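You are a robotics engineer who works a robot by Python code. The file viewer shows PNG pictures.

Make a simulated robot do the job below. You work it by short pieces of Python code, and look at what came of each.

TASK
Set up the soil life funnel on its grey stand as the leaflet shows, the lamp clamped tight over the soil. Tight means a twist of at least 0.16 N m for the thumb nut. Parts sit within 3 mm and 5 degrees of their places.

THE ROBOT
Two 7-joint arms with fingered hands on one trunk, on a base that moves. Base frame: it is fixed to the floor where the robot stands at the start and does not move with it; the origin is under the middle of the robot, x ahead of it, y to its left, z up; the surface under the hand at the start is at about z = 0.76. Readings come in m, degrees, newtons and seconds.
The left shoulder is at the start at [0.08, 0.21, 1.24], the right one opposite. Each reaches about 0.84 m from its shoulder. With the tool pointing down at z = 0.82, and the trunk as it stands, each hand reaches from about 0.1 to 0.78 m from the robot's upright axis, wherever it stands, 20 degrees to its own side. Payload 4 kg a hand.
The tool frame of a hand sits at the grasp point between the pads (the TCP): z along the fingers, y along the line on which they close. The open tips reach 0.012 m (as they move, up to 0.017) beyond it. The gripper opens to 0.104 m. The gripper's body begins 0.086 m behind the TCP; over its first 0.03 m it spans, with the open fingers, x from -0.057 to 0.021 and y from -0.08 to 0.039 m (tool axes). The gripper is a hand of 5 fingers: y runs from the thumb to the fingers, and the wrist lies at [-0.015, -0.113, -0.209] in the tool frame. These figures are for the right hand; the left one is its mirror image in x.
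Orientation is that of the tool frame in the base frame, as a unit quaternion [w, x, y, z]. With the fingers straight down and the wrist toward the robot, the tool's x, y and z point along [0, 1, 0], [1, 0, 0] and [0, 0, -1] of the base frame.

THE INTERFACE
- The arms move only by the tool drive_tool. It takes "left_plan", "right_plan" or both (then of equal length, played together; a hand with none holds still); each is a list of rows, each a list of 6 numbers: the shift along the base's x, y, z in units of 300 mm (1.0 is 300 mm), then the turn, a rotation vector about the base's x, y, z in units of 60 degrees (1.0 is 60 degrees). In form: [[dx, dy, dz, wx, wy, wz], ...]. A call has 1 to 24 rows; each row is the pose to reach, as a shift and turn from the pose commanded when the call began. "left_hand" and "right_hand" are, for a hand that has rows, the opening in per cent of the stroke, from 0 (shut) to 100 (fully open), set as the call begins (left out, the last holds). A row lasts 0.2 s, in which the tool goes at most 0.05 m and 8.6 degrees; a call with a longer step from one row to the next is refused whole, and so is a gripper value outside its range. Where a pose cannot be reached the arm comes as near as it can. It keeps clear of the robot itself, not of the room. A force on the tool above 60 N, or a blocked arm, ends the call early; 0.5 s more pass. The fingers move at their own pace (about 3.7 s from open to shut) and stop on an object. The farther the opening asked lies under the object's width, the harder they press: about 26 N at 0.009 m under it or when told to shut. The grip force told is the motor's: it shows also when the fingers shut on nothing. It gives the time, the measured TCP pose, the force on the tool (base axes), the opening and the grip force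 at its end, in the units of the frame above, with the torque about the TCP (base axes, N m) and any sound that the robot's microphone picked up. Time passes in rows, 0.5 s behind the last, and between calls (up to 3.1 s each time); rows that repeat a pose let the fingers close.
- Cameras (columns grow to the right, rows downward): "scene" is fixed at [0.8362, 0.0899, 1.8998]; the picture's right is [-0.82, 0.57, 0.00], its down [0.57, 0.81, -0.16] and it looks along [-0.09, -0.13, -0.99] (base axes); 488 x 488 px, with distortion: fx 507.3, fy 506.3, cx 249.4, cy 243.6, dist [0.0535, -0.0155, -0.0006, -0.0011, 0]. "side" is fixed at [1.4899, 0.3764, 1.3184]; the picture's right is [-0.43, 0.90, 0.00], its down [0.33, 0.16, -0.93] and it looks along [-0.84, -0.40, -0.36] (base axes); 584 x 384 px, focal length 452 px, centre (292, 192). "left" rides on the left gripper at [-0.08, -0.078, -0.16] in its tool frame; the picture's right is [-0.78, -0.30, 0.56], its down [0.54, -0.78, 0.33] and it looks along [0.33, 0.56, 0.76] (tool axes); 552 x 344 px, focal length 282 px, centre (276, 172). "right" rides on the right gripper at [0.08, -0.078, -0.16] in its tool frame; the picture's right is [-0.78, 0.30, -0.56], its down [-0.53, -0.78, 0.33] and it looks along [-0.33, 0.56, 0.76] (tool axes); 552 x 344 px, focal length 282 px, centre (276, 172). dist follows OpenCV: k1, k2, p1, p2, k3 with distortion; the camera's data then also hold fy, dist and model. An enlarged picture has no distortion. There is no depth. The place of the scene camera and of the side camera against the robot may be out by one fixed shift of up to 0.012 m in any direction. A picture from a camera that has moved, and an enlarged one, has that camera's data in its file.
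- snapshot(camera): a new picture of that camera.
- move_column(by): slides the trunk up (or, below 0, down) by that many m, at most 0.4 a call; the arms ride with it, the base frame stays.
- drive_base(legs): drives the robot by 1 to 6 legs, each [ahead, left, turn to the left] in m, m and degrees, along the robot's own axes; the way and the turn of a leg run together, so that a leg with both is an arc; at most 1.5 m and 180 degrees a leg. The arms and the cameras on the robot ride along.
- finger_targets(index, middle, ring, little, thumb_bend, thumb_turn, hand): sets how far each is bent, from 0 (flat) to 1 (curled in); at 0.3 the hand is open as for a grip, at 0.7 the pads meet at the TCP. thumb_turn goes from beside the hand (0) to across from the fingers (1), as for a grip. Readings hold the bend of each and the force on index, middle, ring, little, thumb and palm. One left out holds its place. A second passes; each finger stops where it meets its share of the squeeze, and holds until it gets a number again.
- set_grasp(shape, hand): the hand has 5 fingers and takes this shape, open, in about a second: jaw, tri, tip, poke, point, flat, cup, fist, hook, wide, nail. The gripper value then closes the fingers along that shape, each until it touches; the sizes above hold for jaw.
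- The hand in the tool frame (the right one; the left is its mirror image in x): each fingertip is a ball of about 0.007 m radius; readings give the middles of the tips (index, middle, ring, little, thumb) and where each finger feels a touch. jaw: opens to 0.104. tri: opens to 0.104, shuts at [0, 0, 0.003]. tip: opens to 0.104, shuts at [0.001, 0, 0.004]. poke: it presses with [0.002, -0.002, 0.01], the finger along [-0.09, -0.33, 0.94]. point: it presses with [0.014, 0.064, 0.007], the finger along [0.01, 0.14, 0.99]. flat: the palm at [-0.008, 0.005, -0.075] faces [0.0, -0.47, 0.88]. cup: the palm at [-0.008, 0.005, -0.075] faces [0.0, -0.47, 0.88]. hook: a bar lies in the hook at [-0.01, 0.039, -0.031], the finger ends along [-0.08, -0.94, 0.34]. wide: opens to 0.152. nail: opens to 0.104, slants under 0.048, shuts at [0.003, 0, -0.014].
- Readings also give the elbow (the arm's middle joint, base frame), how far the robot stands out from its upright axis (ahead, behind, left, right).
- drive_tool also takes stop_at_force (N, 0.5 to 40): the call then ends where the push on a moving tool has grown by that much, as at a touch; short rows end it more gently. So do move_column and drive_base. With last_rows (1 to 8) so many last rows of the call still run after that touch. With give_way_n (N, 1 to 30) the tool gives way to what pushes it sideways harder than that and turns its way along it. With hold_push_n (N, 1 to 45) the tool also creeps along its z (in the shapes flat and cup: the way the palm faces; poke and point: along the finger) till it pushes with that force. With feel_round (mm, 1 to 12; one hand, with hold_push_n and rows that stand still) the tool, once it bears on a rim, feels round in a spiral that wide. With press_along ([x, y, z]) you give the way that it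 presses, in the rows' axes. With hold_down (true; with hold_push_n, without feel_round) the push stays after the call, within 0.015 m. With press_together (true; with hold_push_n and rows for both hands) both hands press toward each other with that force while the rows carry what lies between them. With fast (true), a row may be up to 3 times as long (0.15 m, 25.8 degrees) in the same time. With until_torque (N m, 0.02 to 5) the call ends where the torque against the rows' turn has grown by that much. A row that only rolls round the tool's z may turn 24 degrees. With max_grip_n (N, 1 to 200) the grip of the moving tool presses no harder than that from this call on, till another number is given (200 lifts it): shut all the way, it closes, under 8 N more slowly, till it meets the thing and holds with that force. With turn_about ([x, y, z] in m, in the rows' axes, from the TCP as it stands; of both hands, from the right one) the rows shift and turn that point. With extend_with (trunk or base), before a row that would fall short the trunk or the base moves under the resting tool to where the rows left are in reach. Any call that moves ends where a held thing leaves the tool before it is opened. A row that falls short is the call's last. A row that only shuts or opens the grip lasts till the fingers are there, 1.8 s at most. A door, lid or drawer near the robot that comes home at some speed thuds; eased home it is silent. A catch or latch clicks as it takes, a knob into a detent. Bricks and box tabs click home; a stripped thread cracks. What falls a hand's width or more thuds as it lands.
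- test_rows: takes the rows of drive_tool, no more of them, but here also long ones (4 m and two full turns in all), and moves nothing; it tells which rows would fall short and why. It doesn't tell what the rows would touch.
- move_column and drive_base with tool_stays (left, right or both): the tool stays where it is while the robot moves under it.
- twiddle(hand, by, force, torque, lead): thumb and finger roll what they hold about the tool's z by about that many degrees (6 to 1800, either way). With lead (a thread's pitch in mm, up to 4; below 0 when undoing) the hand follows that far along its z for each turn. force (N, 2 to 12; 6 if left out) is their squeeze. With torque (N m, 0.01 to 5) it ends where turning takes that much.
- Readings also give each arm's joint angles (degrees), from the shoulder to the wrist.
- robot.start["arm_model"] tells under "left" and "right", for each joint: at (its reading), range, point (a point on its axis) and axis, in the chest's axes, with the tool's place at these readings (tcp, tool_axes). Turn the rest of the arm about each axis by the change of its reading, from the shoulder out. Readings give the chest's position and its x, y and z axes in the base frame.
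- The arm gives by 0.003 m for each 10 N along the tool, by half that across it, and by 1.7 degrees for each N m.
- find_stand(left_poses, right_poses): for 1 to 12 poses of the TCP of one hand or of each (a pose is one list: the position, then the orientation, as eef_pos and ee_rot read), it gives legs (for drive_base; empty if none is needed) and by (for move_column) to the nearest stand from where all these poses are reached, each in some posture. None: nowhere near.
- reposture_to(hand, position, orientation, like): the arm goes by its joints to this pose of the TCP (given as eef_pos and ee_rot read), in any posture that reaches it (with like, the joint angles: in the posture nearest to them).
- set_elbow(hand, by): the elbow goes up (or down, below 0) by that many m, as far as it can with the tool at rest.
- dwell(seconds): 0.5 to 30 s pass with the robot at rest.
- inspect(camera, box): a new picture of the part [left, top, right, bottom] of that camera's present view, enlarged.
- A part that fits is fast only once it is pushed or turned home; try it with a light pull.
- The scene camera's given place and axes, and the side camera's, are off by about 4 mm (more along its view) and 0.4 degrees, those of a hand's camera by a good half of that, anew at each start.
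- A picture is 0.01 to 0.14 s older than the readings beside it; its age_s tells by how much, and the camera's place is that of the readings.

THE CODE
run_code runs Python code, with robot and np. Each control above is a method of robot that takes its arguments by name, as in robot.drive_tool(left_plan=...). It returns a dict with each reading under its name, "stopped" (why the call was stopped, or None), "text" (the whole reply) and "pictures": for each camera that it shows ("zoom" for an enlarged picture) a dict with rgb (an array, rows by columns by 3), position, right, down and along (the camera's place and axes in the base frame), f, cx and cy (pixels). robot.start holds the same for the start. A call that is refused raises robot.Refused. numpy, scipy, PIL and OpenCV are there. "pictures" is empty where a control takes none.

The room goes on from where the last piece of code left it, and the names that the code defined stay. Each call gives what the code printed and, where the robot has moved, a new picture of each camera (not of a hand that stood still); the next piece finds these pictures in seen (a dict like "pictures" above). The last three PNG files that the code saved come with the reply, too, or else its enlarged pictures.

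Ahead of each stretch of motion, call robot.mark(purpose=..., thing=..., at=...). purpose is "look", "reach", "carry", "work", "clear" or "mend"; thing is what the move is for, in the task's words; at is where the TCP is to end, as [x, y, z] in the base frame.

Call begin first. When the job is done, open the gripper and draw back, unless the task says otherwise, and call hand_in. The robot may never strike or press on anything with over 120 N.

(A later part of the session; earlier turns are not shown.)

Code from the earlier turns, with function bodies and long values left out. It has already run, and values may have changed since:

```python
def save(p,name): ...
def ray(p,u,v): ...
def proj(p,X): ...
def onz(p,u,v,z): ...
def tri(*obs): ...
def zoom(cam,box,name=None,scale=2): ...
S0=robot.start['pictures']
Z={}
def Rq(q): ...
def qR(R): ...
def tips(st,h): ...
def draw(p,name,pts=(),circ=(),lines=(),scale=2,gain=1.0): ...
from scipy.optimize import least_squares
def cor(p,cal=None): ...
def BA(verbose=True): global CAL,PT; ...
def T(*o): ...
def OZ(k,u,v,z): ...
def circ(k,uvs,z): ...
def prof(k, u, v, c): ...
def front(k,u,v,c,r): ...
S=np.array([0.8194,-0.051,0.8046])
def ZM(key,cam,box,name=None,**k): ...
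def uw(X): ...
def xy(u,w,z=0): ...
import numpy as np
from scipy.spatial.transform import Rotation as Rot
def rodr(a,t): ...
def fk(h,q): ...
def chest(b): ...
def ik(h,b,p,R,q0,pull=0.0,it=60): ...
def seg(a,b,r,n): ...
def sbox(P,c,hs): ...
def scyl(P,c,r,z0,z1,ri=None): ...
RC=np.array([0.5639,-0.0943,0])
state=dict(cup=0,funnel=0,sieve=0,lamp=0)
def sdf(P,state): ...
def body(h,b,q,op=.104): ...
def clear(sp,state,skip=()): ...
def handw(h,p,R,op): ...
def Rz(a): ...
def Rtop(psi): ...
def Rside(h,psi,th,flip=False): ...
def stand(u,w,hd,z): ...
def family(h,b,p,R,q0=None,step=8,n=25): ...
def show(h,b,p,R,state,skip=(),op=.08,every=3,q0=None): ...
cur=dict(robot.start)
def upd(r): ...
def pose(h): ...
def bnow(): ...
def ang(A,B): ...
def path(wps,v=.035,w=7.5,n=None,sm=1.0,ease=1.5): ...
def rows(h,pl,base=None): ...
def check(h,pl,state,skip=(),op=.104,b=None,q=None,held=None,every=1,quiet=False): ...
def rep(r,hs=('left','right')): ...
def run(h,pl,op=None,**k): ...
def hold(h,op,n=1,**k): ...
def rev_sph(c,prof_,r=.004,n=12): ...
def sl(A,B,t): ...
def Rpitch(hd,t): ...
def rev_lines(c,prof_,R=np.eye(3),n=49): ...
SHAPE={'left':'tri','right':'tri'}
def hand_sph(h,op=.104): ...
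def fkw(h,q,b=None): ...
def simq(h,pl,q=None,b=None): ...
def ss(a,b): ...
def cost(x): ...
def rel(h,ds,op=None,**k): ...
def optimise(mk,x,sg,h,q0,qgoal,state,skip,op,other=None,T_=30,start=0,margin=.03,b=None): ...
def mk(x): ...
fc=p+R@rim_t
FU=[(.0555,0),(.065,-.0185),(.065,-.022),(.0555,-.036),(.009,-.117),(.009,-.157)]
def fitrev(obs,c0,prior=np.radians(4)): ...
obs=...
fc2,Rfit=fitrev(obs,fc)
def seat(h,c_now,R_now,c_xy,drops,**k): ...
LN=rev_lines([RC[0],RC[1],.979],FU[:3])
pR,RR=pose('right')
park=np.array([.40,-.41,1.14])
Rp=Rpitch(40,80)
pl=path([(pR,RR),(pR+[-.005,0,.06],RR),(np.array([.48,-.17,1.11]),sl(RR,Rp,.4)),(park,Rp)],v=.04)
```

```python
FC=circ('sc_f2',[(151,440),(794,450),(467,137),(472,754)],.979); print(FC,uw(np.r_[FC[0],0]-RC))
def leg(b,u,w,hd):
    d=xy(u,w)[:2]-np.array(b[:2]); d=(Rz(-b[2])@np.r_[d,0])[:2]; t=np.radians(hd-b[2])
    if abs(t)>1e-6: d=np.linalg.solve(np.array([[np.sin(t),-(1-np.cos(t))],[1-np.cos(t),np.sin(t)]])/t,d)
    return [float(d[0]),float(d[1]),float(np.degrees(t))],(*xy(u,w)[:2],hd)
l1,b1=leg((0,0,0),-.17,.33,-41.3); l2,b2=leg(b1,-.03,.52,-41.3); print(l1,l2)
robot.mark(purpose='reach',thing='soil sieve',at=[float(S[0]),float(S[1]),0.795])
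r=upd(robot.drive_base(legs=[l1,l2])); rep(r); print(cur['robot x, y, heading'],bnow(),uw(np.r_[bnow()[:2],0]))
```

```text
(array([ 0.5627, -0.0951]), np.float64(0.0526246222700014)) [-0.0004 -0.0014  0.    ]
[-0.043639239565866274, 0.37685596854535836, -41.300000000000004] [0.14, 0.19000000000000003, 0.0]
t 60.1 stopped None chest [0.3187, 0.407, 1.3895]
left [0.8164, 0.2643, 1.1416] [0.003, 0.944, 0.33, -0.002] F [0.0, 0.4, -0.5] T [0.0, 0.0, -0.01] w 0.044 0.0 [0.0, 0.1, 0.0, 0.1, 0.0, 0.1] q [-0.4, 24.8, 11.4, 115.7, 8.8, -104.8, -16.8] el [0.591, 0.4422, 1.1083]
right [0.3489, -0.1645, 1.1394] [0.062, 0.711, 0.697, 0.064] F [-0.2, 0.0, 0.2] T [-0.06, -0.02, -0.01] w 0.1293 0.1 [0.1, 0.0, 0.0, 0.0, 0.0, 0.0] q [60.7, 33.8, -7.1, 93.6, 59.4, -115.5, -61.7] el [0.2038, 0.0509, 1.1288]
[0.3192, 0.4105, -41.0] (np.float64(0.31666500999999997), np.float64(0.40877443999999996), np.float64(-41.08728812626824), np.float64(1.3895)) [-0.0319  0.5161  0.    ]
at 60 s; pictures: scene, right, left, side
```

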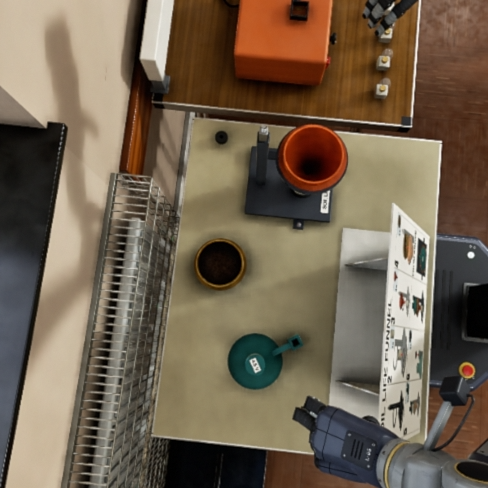

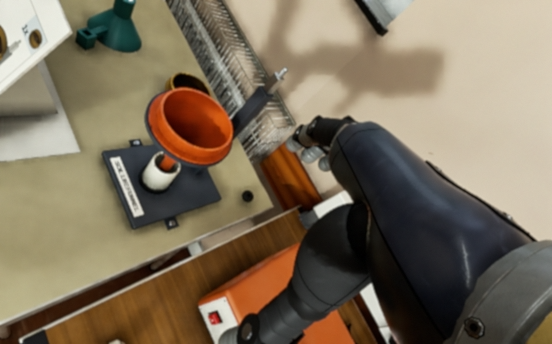

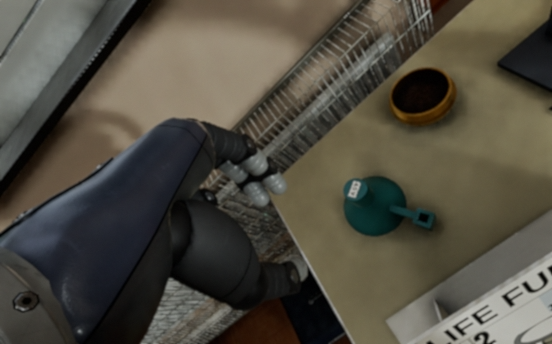

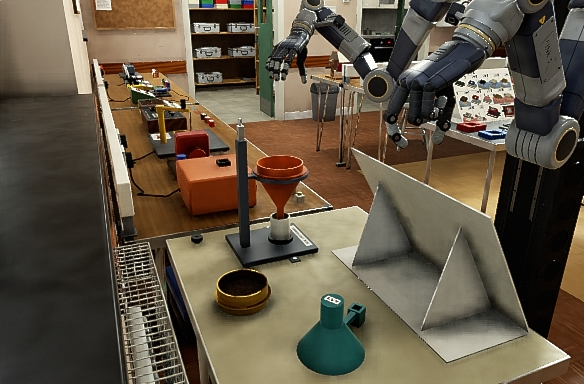

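```python
l3,_=leg(bnow(),.12,.519,bnow()[2]); print(l3)
r=upd(robot.drive_base(legs=[l3])); rep(r); print(cur['robot x, y, heading'],uw(np.r_[bnow()[:2],0]))
SHAPE['left']='wide'
pL,RL=pose('left')
for ps in (-30,-50,-70):
    Rs=Rtop(ps); Sg=np.r_[S[:2],.794]-Rs@[.0055,0,0]
    pl=path([(pL,RL),(Sg+[0,0,.12],Rs),(Sg,Rs)],v=.04)
    q=check('left',pl,state,['sieve'],op=.125,every=3)
    Rs2=Rtop(-80); Sp=np.r_[RC[:2],.997]-Rs2@[.0055,0,0]
    q=check('left',path([(Sg,Rs),(Sg+[-.03,0,.25],Rs),(Sp+[0,0,.05],Rs2),(Sp,Rs2)],v=.04),state,['sieve','funnel'],op=.105,every=3,q=q)
tp=tips(cur,'left'); c=proj(S0['side'],tp[[0,1,4]].mean(0)); ZM('si1','side',[c[0]-45,c[1]-42,c[0]+45,c[1]+42],'c.png',circ=[(x,.007) for x in tp],gain=1.3)
```

```text
[0.15190247850715172, 0.0023390657874739432, 0.0]
t 62.3 stopped None chest [0.4349, 0.3074, 1.3904]
left [0.9325, 0.1675, 1.1418] [0.003, 0.944, 0.33, -0.001] F [-0.1, 0.2, -0.1] T [-0.03, -0.01, 0.0] w 0.044 0.0 [0.0, 0.0, 0.1, 0.1, 0.1, 0.0] q [-0.4, 24.8, 11.4, 115.7, 8.8, -104.8, -16.8] el [0.7108, 0.3449, 1.1088]
right [0.465, -0.262, 1.1376] [0.062, 0.71, 0.698, 0.065] F [0.0, 0.7, 0.2] T [-0.01, -0.03, 0.01] w 0.1293 0.1 [0.1, 0.0, 0.0, 0.0, 0.1, 0.0] q [60.7, 33.8, -7.1, 93.6, 59.4, -115.5, -61.7] el [0.3248, -0.0471, 1.1288]
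[0.4336, 0.3111, -41.0] [0.1211 0.518  0.    ]
0 [0.927 0.157 1.131] [  -2   23   11  115    9 -102  -16]  (0.182, 'wall') (0.032, 'leaf') 
3 [0.888 0.084 1.056] [-10  15   5 105   7 -84 -12]  (0.161, 'wall') (0.05, 'leaf') 
6 [0.846 0.007 0.975] [-18  16   0  87   5 -66  -8]  (0.138, 'lamp') (0.05, 'leaf') 
9 [ 0.814 -0.052  0.882] [-23  21  -3  62   5 -47  -7]  (0.113, 'funnel') (0.038, 'leaf') 
12 [ 0.814 -0.053  0.794] [-23  25  -3  40   8 -28  -9]  (0.028, 'table') (0.032, 'leaf') 
rows 13 worst (0.028, 'table') elbow [0.68  0.317 1.111]
0 [ 0.812 -0.053  0.809] [-23  24  -3  45   7 -32  -8]  (0.037, 'table') (0.032, 'leaf') 
3 [ 0.8   -0.053  0.913] [-24  20  -3  70   3 -53  -4]  (0.128, 'post') (0.04, 'leaf') 
6 [ 0.785 -0.053  1.025] [-26  24  -4  86   2 -74  -1]  (0.138, 'post') (0.035, 'leaf') 
9 [ 0.694 -0.068  1.045] [-31  26  -8  88  11 -78 -10]  (0.03, 'post') (0.036, 'leaf') 
12 [ 0.599 -0.085  1.046] [-37  30 -13  83  20 -78 -20]  (-0.007, 'post') (0.04, 'leaf') 
15 [ 0.559 -0.091  0.997] [-39  30 -15  74  24 -69 -28]  (0.028, 'ring') (0.041, 'leaf') 
rows 16 worst (-0.011, 'post') elbow [0.659 0.285 1.121]
0 [0.927 0.157 1.131] [  -1   23   11  114    9 -102  -17]  (0.182, 'wall') (0.032, 'leaf') 
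3 [0.888 0.085 1.056] [ -8  16   6 104  12 -85 -21]  (0.16, 'wall') (0.047, 'leaf') 
6 [0.846 0.008 0.975] [-14  18   1  85  16 -69 -28]  (0.13, 'lamp') (0.043, 'leaf') 
9 [ 0.814 -0.051  0.881] [-18  24  -2  58  24 -52 -39]  (0.116, 'table') (0.033, 'leaf') 
12 [ 0.814 -0.051  0.794] [-19  29  -2  34  33 -35 -53]  (0.028, 'table') (0.034, 'leaf') 
rows 13 worst (0.028, 'table') elbow [0.696 0.305 1.119]
0 [ 0.812 -0.051  0.809] [-19  27  -2  40  30 -38 -49]  (0.037, 'table') (0.033, 'leaf') 
3 [ 0.799 -0.051  0.914] [-19  23  -3  66  21 -57 -34]  (0.134, 'post') (0.034, 'leaf') 
6 [ 0.784 -0.051  1.026] [-21  27  -4  83  18 -76 -25]  (0.118, 'post') (0.033, 'leaf') 
9 [ 0.679 -0.07   1.045] [-29  28  -9  85  20 -80 -24]  (0.012, 'post') (0.036, 'leaf') 
12 [ 0.569 -0.09   1.04 ] [-39  32 -14  79  24 -77 -25]  (0.024, 'post') (0.043, 'leaf') 
14 [ 0.559 -0.091  0.997] [-40  30 -15  74  24 -69 -28]  (0.028, 'ring') (0.041, 'leaf') 
rows 15 worst (-0.008, 'post') elbow [0.658 0.285 1.121]
0 [0.927 0.157 1.131] [  -1   23   11  114   10 -102  -18]  (0.182, 'wall') (0.031, 'leaf') 
3 [0.888 0.086 1.056] [ -6  18   6 102  18 -88 -29]  (0.159, 'wall') (0.042, 'leaf') 
6 [0.846 0.009 0.975] [-11  21   1  80  26 -75 -46]  (0.125, 'lamp') (0.035, 'leaf') 
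9 [ 0.814 -0.049  0.881] [-15  31  -2  49  35 -61 -66]  (0.116, 'table') (0.036, 'leaf') 
12 [ 0.814 -0.049  0.794] [-16  38   1  21  44 -45 -83]  (0.028, 'table') (0.056, 'leaf') 
rows 13 worst (0.028, 'table') elbow [0.722 0.274 1.142]
0 [ 0.812 -0.049  0.809] [-16  35   0  28  41 -48 -78]  (0.037, 'table') (0.047, 'leaf') 
3 [ 0.8   -0.049  0.914] [-16  29  -3  58  33 -66 -60]  (0.117, 'post') (0.033, 'leaf') 
6 [ 0.784 -0.049  1.026] [-17  32  -4  76  30 -83 -47]  (0.103, 'post') (0.038, 'leaf') 
9 [ 0.679 -0.069  1.045] [-27  31  -9  82  27 -82 -36]  (0.011, 'post') (0.038, 'leaf') 
12 [ 0.569 -0.09   1.04 ] [-39  32 -13  79  24 -77 -26]  (0.025, 'post') (0.044, 'leaf') 
14 [ 0.559 -0.091  0.997] [-40  30 -14  74  24 -70 -28]  (0.028, 'ring') (0.041, 'leaf') 
rows 15 worst (-0.012, 'post') elbow [0.657 0.285 1.121]
at 62 s; pictures: scene, right, left, side, c.png
```

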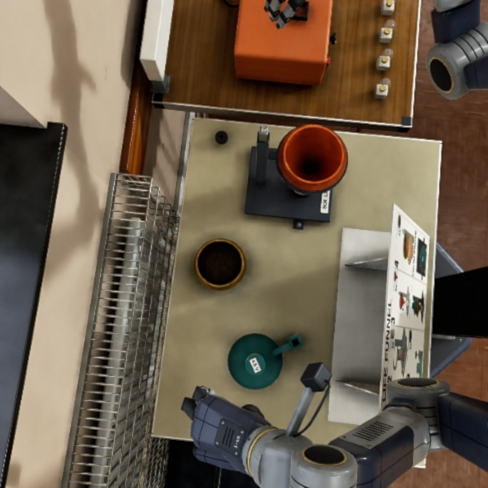

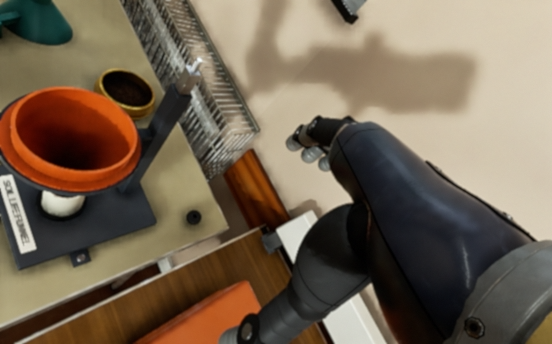

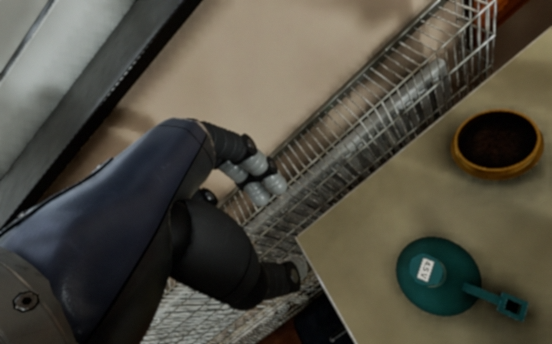

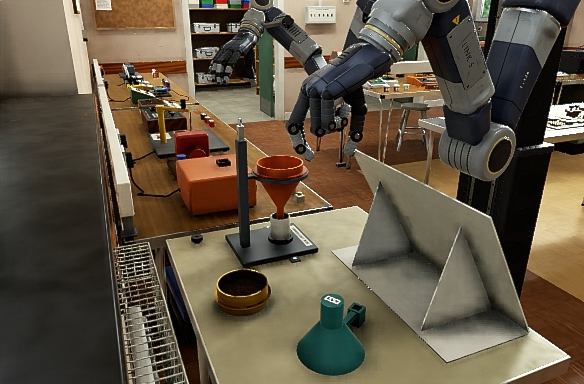

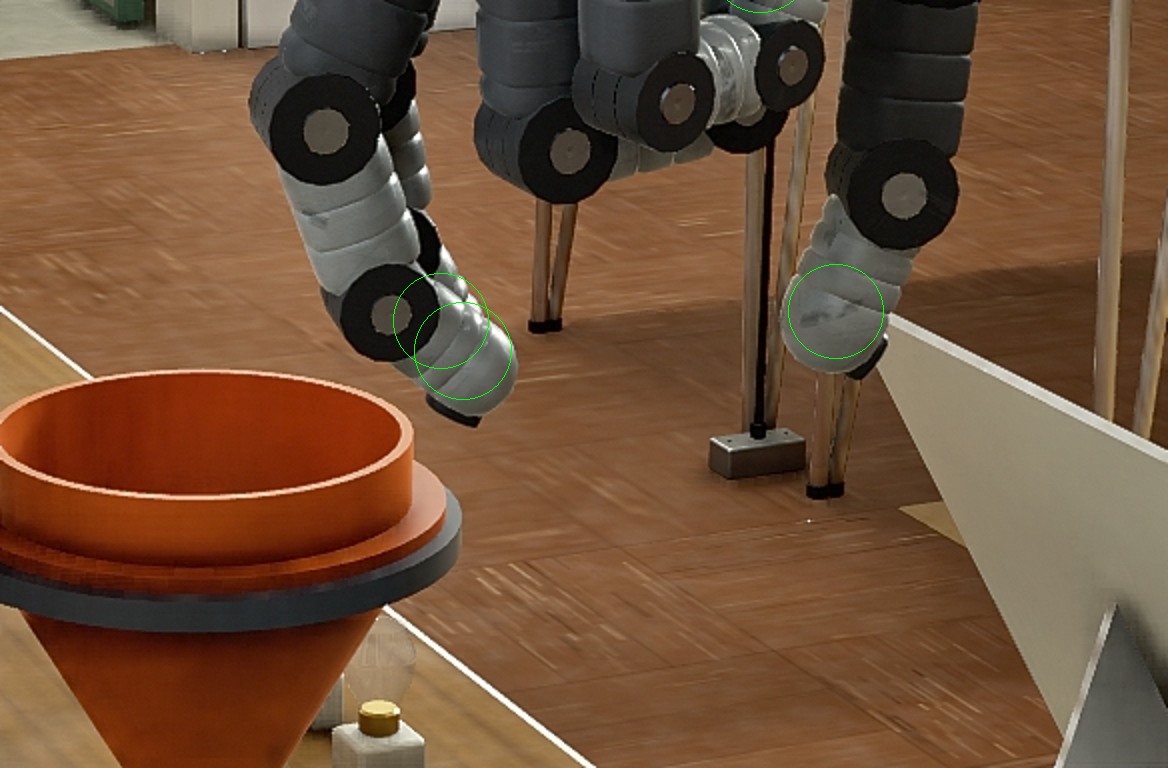

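```python
Rs=Rtop(-45); Sg=np.r_[S[:2],.795]-Rs@[.0055,-.001,0]
pl=path([pose('left'),(Sg+[0,0,.12],Rs),(Sg+[0,0,.04],Rs)],v=.04)
check('left',pl,state,op=.14,every=20)
t=robot.test_rows(left_plan=rows('left',pl+[(Sg,Rs)]));print(t['text']); assert t['text'].startswith('every')
robot.mark(purpose='reach',thing='soil sieve',at=[float(x) for x in Sg])
upd(robot.set_grasp(shape='wide',hand='left'))
r=run('left',pl,op=82); print(cur['left_fingertips'])
tp=tips(cur,'left'); SV=[(.0513,0),(.058,-.0255),(.058,-.0285),(.0513,-.0446)]
LN=rev_lines(S,SV)
ZM('si1','side',[190,225,300,325],'c.png',circ=[(x,.007) for x in tp],lines=LN,gain=1.3)
ZM('sc1','scene',[175,215,270,310],'a.png',circ=[(x,.007) for x in tp],lines=LN,gain=1.3)
Z['l1']=dict(robot.snapshot(camera='left')['pictures']['left'],cam='left'); draw(cor(Z['l1']),'b.png',lines=LN,circ=[(x,.007) for x in tp],gain=1.5)
```

```text
0 [0.927 0.157 1.131] [  -2   23   11  114    9 -102  -17]  (0.175, 'wall') (0.032, 'leaf') 
11 [ 0.814 -0.052  0.835] [-20  25  -2  49  23 -41 -36]  (0.038, 'sieve') (0.033, 'leaf') 
rows 12 worst (0.032, 'leaf') elbow [0.685 0.322 1.11 ]
every row is in reach
left fingertips at the last pose, as now bent (base frame): [[0.808, -0.081, 0.79], [0.824, -0.08, 0.79], [0.839, -0.043, 0.849], [0.85, -0.041, 0.856], [0.812, -0.022, 0.791]]
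t 66.1 stopped None chest [0.4336, 0.3081, 1.3888]
left [0.8123, -0.0529, 0.8353] [-0.002, 0.999, 0.033, -0.001] F [-1.5, -0.3, 0.2] T [-0.01, -0.01, 0.0] w 0.1245 0.0 [0.0, 0.1, 0.0, 0.0, 0.0, 0.0] q [-19.0, 24.8, -3.5, 49.4, 22.9, -41.5, -35.5] el [0.6838, 0.3231, 1.1082]
 err mm [-1.7 -0.5  0.3] deg 0.27
[[-0.0063, 0.069, -0.0033], [0.0117, 0.0691, -0.0014], [0.0268, 0.0704, -0.0061], [0.0431, 0.067, -0.0258], [-0.0004, -0.0698, -0.0038]]
at 66 s; pictures: scene, left, side, c.png, a.png, b.png
```

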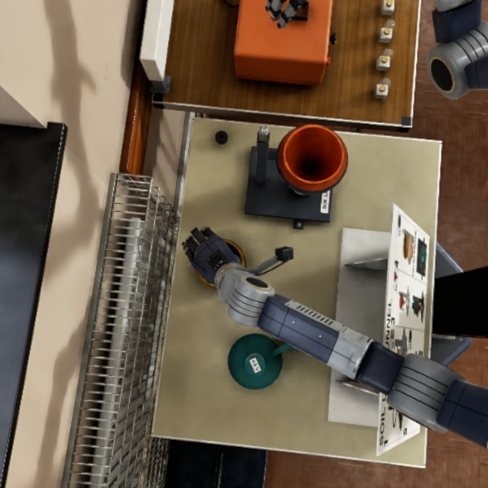

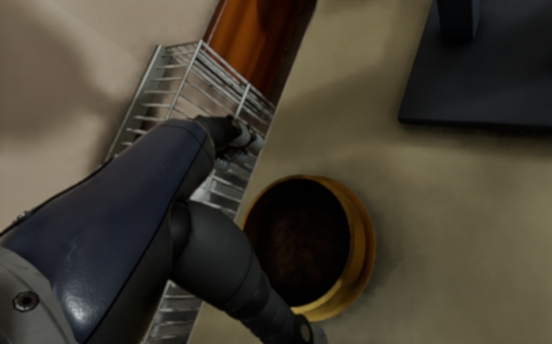

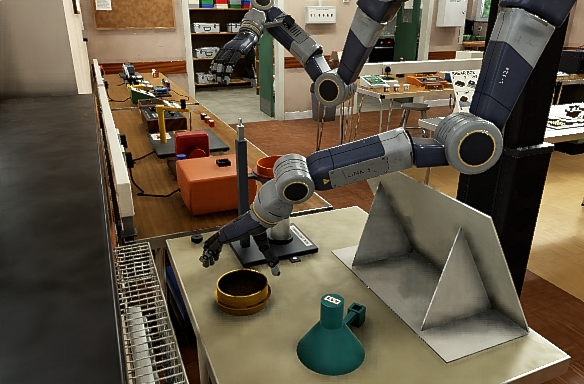

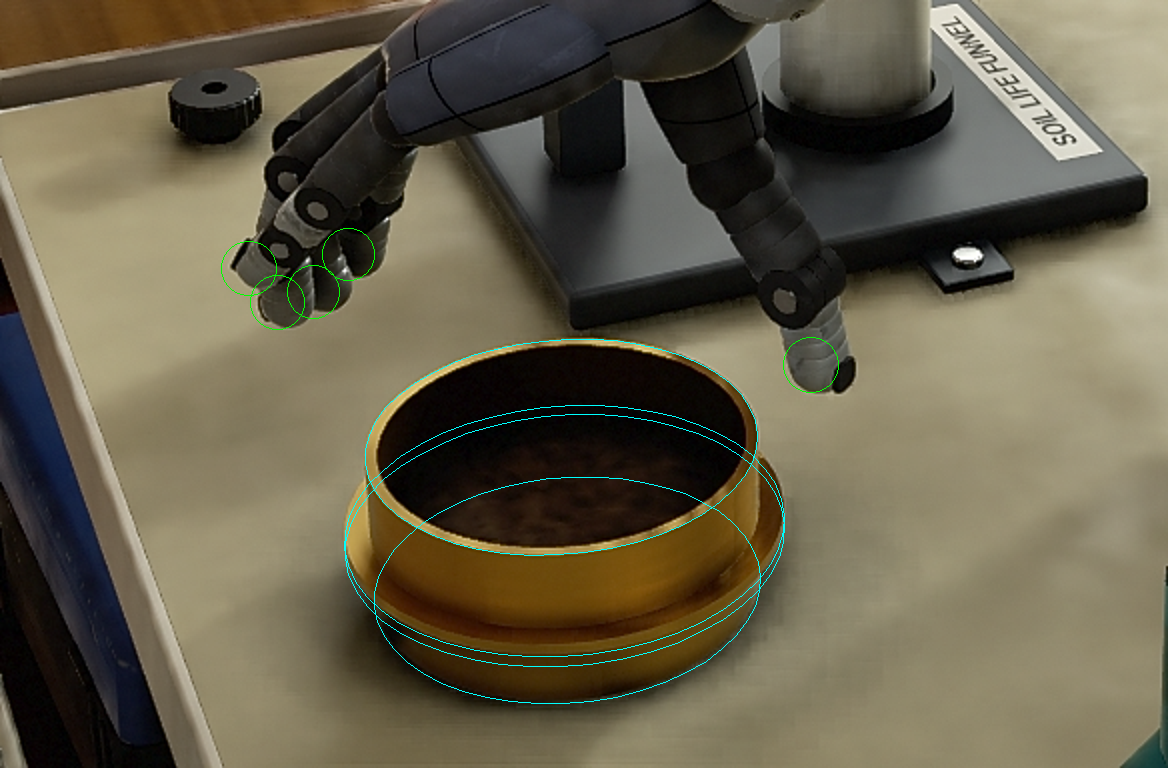

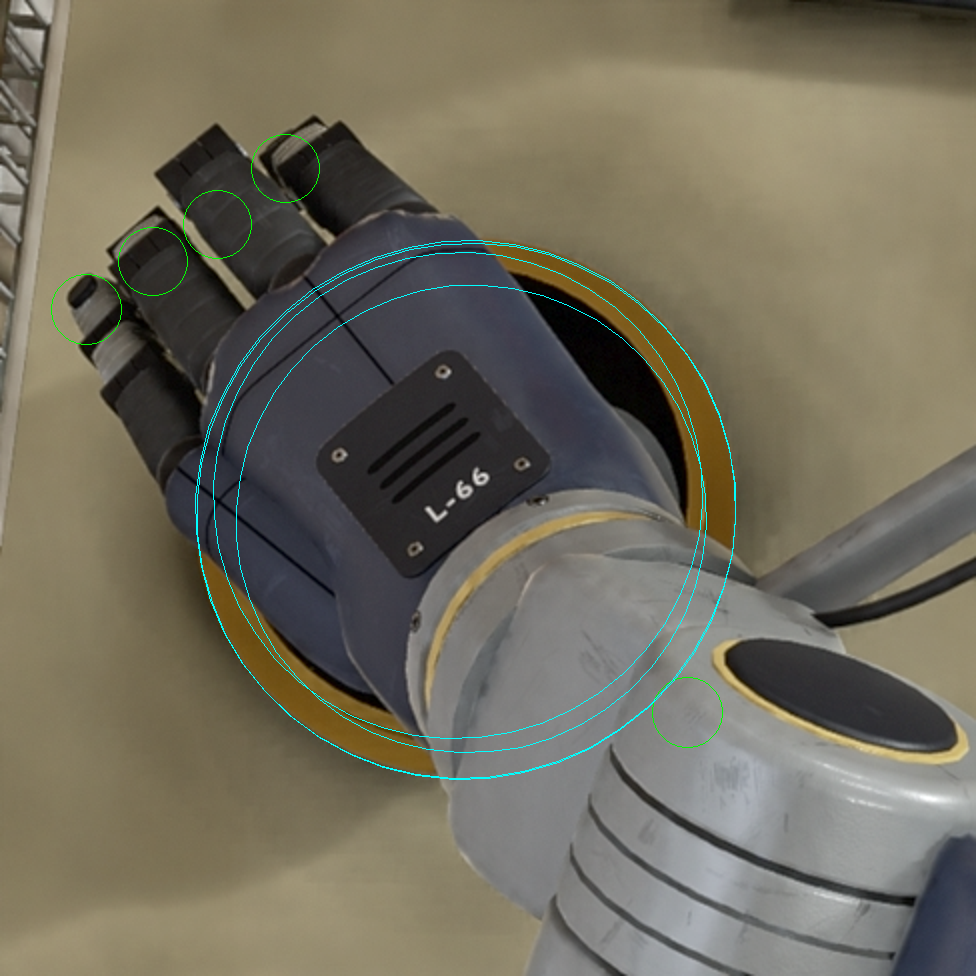

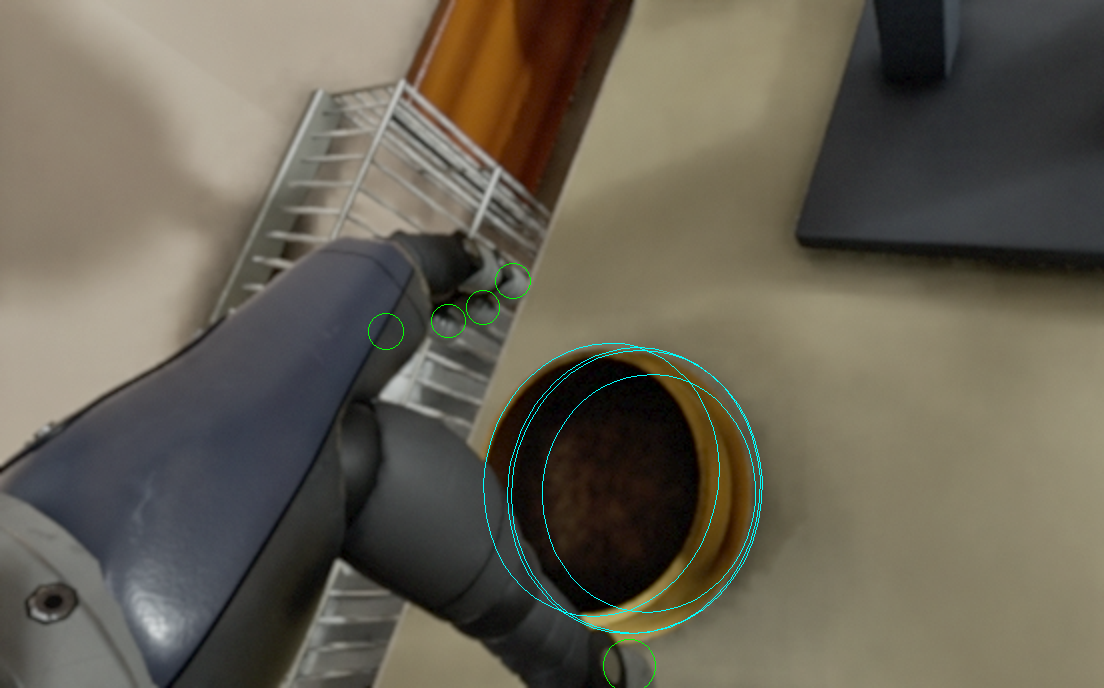

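```python
c_=circ('l1',[(711,475),(602,350),(580,622),(540,371)],S[2]); print(c_,c_[0]-S[:2])
off=np.r_[np.clip(c_[0]-S[:2],-.004,.004)*.8,0]
r=run('left',path([pose('left'),(Sg+off,Rs)],v=.02),op=78)
r=hold('left',0,n=2,max_grip_n=15); print(cur.get('left_touch'))
ZM('si1','side',[195,240,295,325],'c.png',lines=LN,gain=1.3)
```

```text
(array([ 0.8226, -0.0497]), np.float64(0.05095925154241973)) [0.0032 0.0013]
t 67.3 stopped None chest [0.4337, 0.3082, 1.3888]
left [0.8194, -0.0518, 0.7963] [0.001, 0.999, 0.033, 0.002] F [-0.9, 0.9, 0.2] T [-0.01, 0.0, -0.01] w 0.1212 0.0 [0.0, 0.0, 0.2, 0.0, 0.0, 0.1] q [-18.8, 27.8, -3.4, 37.2, 28.4, -33.1, -42.7] el [0.6923, 0.3139, 1.1116]
 err mm [ 2.9 -0.5  1.3] deg 0.27
t 69.1 stopped None chest [0.4331, 0.3085, 1.3889]
left [0.8172, -0.0519, 0.7969] [0.002, 0.999, 0.032, 0.002] F [-0.2, 0.8, 2.8] T [-0.13, 0.01, -0.02] w 0.1015 14.7 [11.1, 5.0, 1.6, 0.0, 17.6, 0.1] q [-18.7, 27.7, -3.4, 37.6, 28.6, -33.1, -42.9] el [0.6927, 0.3131, 1.1137]
[[-0.0074, 0.058, 0.0036], [0.0117, 0.0541, 0.0043], [0.0276, 0.0513, 0.0004], [0.0419, 0.0465, -0.0144], [-0.0003, -0.0587, 0.0021]]
[[-0.0053, 0.0498, -0.0074], [0.0117, 0.0487, 0.0035], [0.0251, 0.0458, -0.0001], None, [0.0001, -0.0498, -0.0088]]
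at 69 s; pictures: scene, left, side, c.png
```

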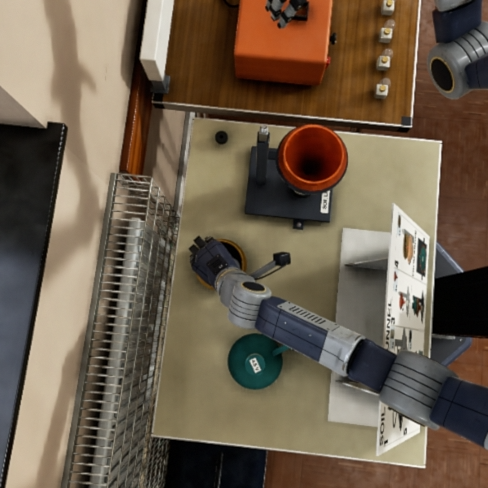

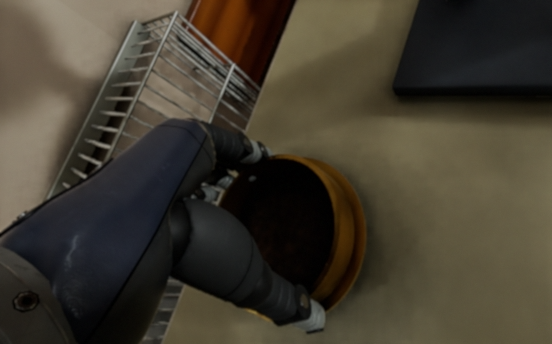

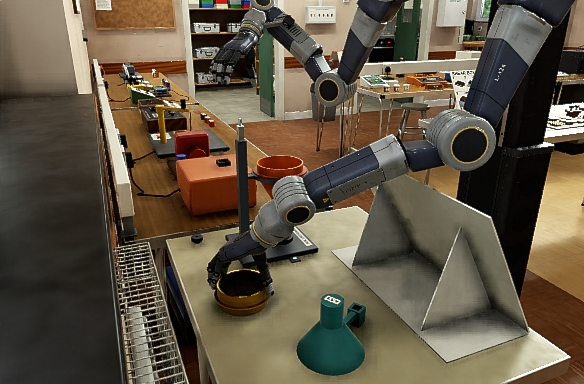

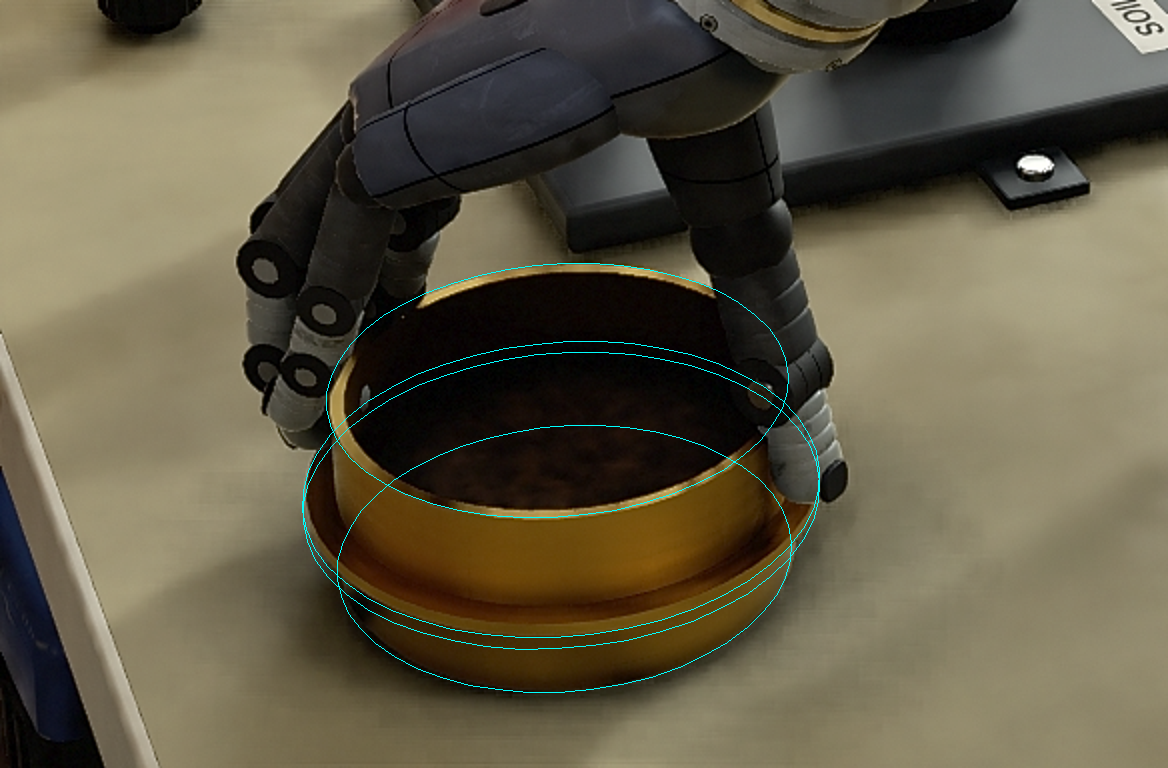

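```python
pS,RS=pose('left'); sv_t=RS.T@(S+off-pS); print(sv_t)
FCc=np.r_[FC[0],0]; Rs2=Rz(-37)@RS
tg=np.r_[FC[0],.979+.0446+.011]+off*.7-Rs2@sv_t
pl=path([(pS,RS),(pS+[0,0,.05],RS),(xy(.54,.47,1.03),sl(RS,Rs2,.7)),(xy(.486,.39,1.045),Rs2),(tg+[0,0,.016],Rs2),(tg,Rs2)],v=.032,ease=2.5,sm=.8)
s_=rev_sph(S+off,[(.0513,.764),(.058,.78),(.0513,.80)],n=20); heldS=np.c_[(s_[:,:3]-pS)@RS,s_[:,3]]
check('left',pl,state,['sieve'],op=.105,held=heldS,every=2)
t=robot.test_rows(left_plan=rows('left',pl));print(t['text']); assert t['text'].startswith('every')
robot.mark(purpose='carry',thing='soil sieve',at=[float(x) for x in tg-[0,0,.03]])
r=run('left',pl); print(cur.get('left_touch'))
SV=[(.0513,0),(.058,-.0225),(.058,-.0255),(.0513,-.0446)]
p,R=pose('left'); sc=p+R@sv_t-off*.7; print(sc)
LN=rev_lines(sc,SV)+rev_lines([*FC[0],.979],[(.0555,0)])
ZM('si1','side',[243,125,319,195],'c.png',lines=LN,gain=1.3)
ZM('sc1','scene',[272,108,362,198],'a.png',lines=LN,gain=1.3)
ZM('r1','right',[0,40,170,210],'b.png',lines=LN,gain=1.5)
```

```text
[ 0.0049 -0.0016 -0.0077]
0 [ 0.817 -0.052  0.806] [-19  27  -3  40  27 -35 -41]  (0.034, 'table') (0.032, 'leaf') (0.009, 'table')
2 [ 0.813 -0.05   0.851] [-18  24  -4  53  23 -44 -36]  (0.079, 'table') (0.033, 'leaf') (0.054, 'table')
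4 [ 0.785 -0.036  0.905] [-18  20  -5  69  23 -58 -38]  (0.122, 'post') (0.038, 'leaf') (0.108, 'table')
6 [ 0.755 -0.022  0.959] [-18  18  -7  81  25 -70 -39]  (0.096, 'ring') (0.042, 'leaf') (0.083, 'ring')
8 [ 0.725 -0.008  1.013] [-18  19  -8  91  27 -82 -40]  (0.08, 'ring') (0.04, 'leaf') (0.071, 'ring')
10 [ 0.671 -0.015  1.037] [-23  21 -11  94  28 -85 -38]  (0.053, 'funnel') (0.037, 'leaf') (0.039, 'funnel')
12 [ 0.614 -0.038  1.045] [-29  25 -14  90  28 -84 -34]  (0.025, 'post') (0.035, 'leaf') (0.03, 'funnel')
14 [ 0.573 -0.08   1.043] [-36  32 -16  81  27 -78 -28]  (0.028, 'post') (0.041, 'leaf') (0.026, 'post')
16 [ 0.56  -0.093  1.027] [-38  33 -17  76  26 -74 -28]  (0.03, 'post') (0.043, 'leaf') (0.012, 'funnel')
rows 17 worst (0.023, 'post') elbow [0.665 0.274 1.127]
every row is in reach
left fingertips at the last pose, as now bent (base frame): [[0.523, -0.137, 1.022], [0.54, -0.143, 1.021], [0.556, -0.15, 1.025], [0.571, -0.153, 1.039], [0.592, -0.043, 1.023]]
t 73.0 stopped None chest [0.4332, 0.3078, 1.3885]
left [0.5597, -0.0939, 1.0256] [0.002, 0.958, -0.286, 0.0] F [0.5, 1.3, -3.7] T [0.01, 0.03, 0.01] w 0.1011 15.2 [10.7, 5.3, 2.7, 0.0, 16.8, 0.1] q [-38.5, 32.4, -15.6, 76.3, 25.7, -74.2, -27.8] el [0.6631, 0.2765, 1.126]
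 err mm [ 0.2 -0.9 -1.3] deg 0.18
[[-0.0052, 0.0502, -0.006], [0.0111, 0.0494, 0.0037], [0.0251, 0.0467, 0.0002], None, [-0.0004, -0.05, -0.0077]]
[ 0.5629 -0.096   1.0333]
at 73 s; pictures: scene, left, side, c.png, a.png, b.png
```

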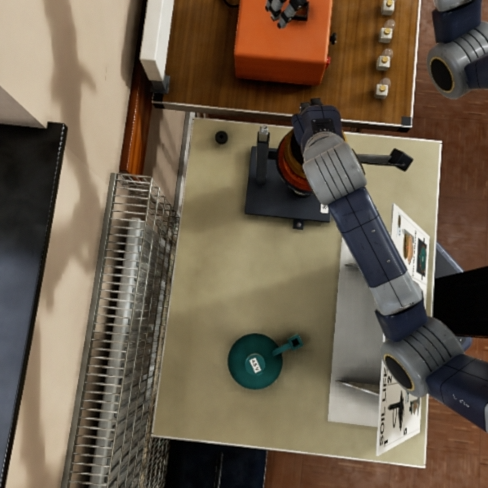

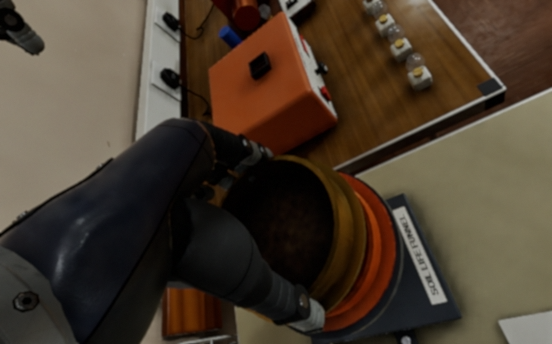

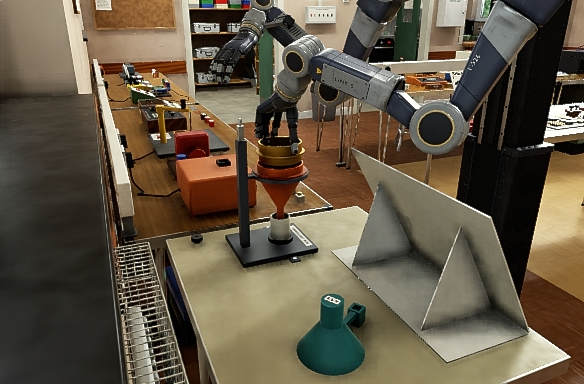

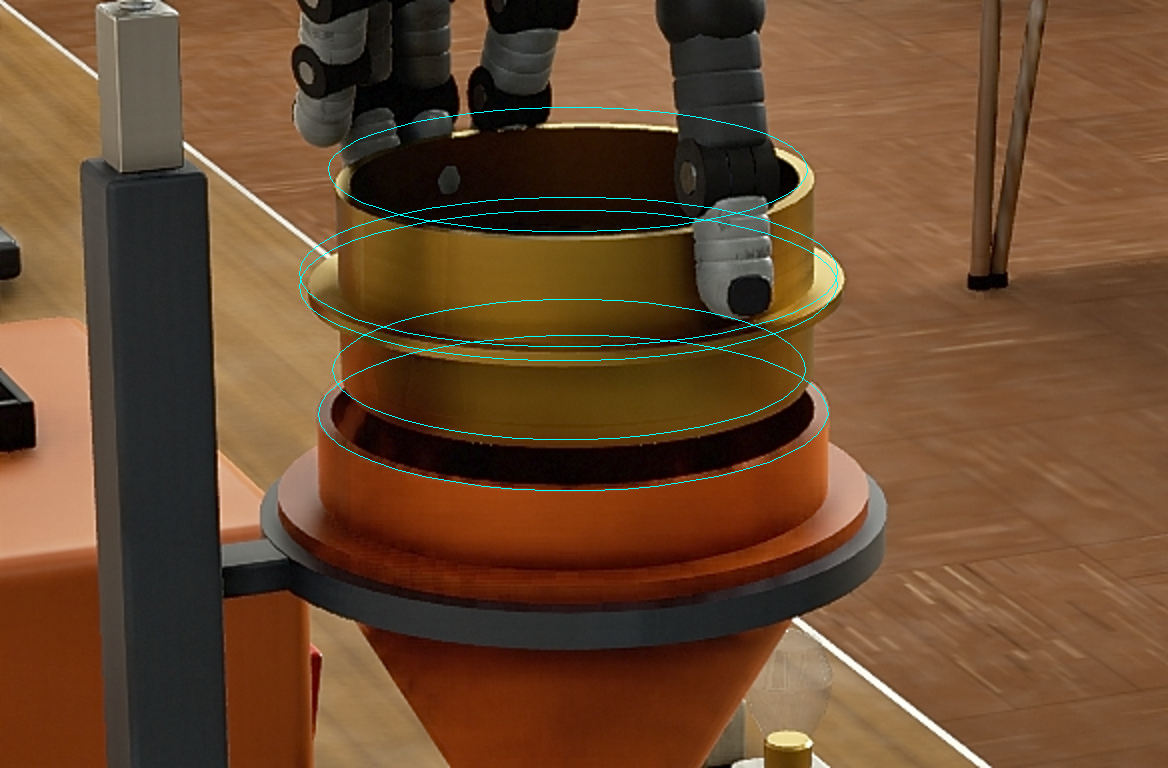

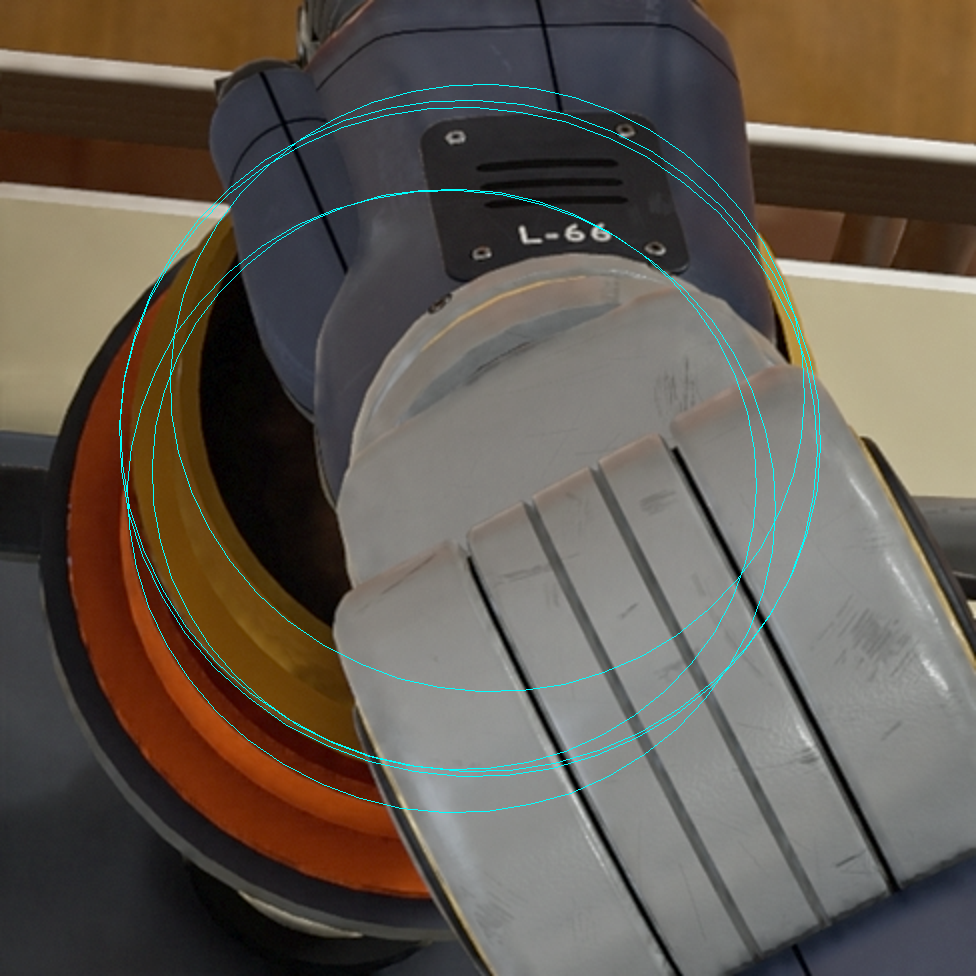

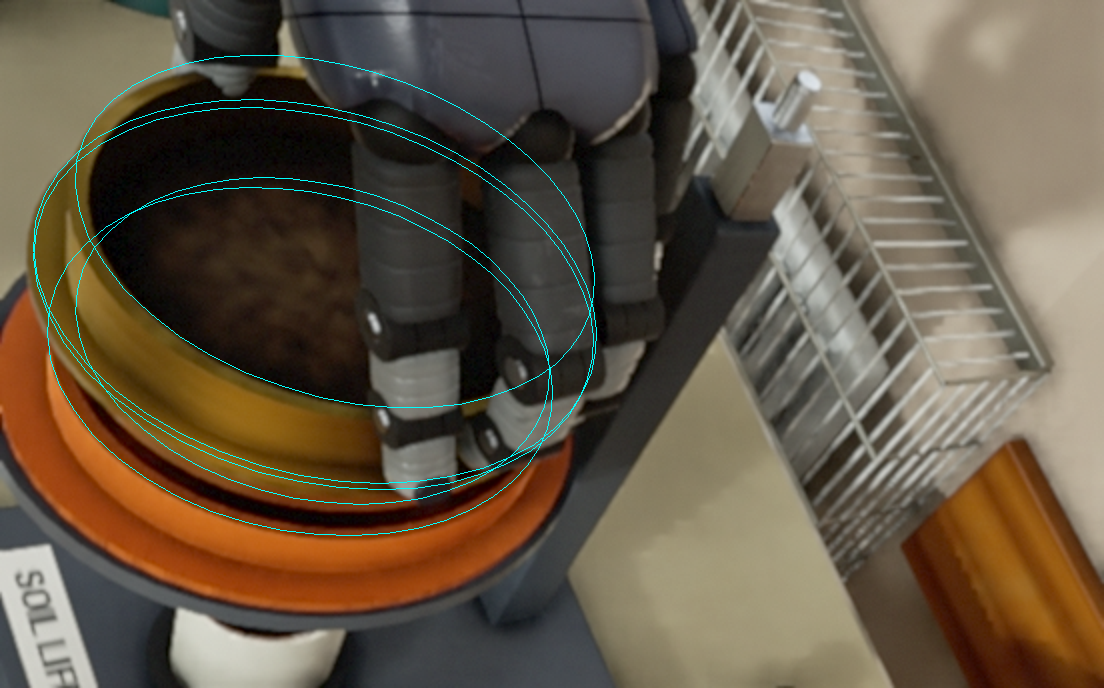

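```python
obs=[('si1',(.0513,0),[(336,178),(815,182),(590,123),(560,238)]),('si1',(.058,-.0225),[(307,283),(845,280)]),('si1',(.058,-.0255),[(575,366)]),('si1',(.0513,-.0446),[(575,445)]),
('sc1',(.058,-.0235),[(131,430),(806,330),(270,705)]),('sc1',(.048,0),[(199,390),(280,590)]),
('r1',(.058,-.0235),[(29,239)]),('r1',(.058,-.0255),[(362,506)]),('r1',(.0513,0),[(282,62)]),('r1',(.048,0),[(92,184),(352,396)])]
sc2,Rfit=fitrev(obs,sc); print(sc2,uw(sc2-FCc),np.degrees(uw(Rfit[:,2])),'bottom',uw(sc2-.0446*Rfit[:,2]-FCc))
LN=rev_lines(sc2,SV,Rfit)+rev_lines([*FC[0],.979],[(.0555,0),(.065,-.0185)])
draw(cor(Z['si1']),'a.png',lines=LN,gain=1.3);draw(cor(Z['sc1']),'b.png',lines=LN,gain=1.3)
ZM('l1','left',[210,140,420,344],'c.png',lines=LN,gain=1.8)
```

```text
res [ 0.4 -2.5  0.9 -0.  -0.3 -0.7  0.5  0.9  1.1 -1.3  0.3 -0.  -5.2  2.9
 -4.3  0.   2.5  5.6  0.3 -0.1]
[ 0.5612 -0.0955  1.0307] [-0.0008 -0.0013  1.0307] [ 0.5064 -1.397  57.2765] bottom [-0.0012 -0.0002  0.9861]
at 73 s; pictures: a.png, b.png, c.png
```

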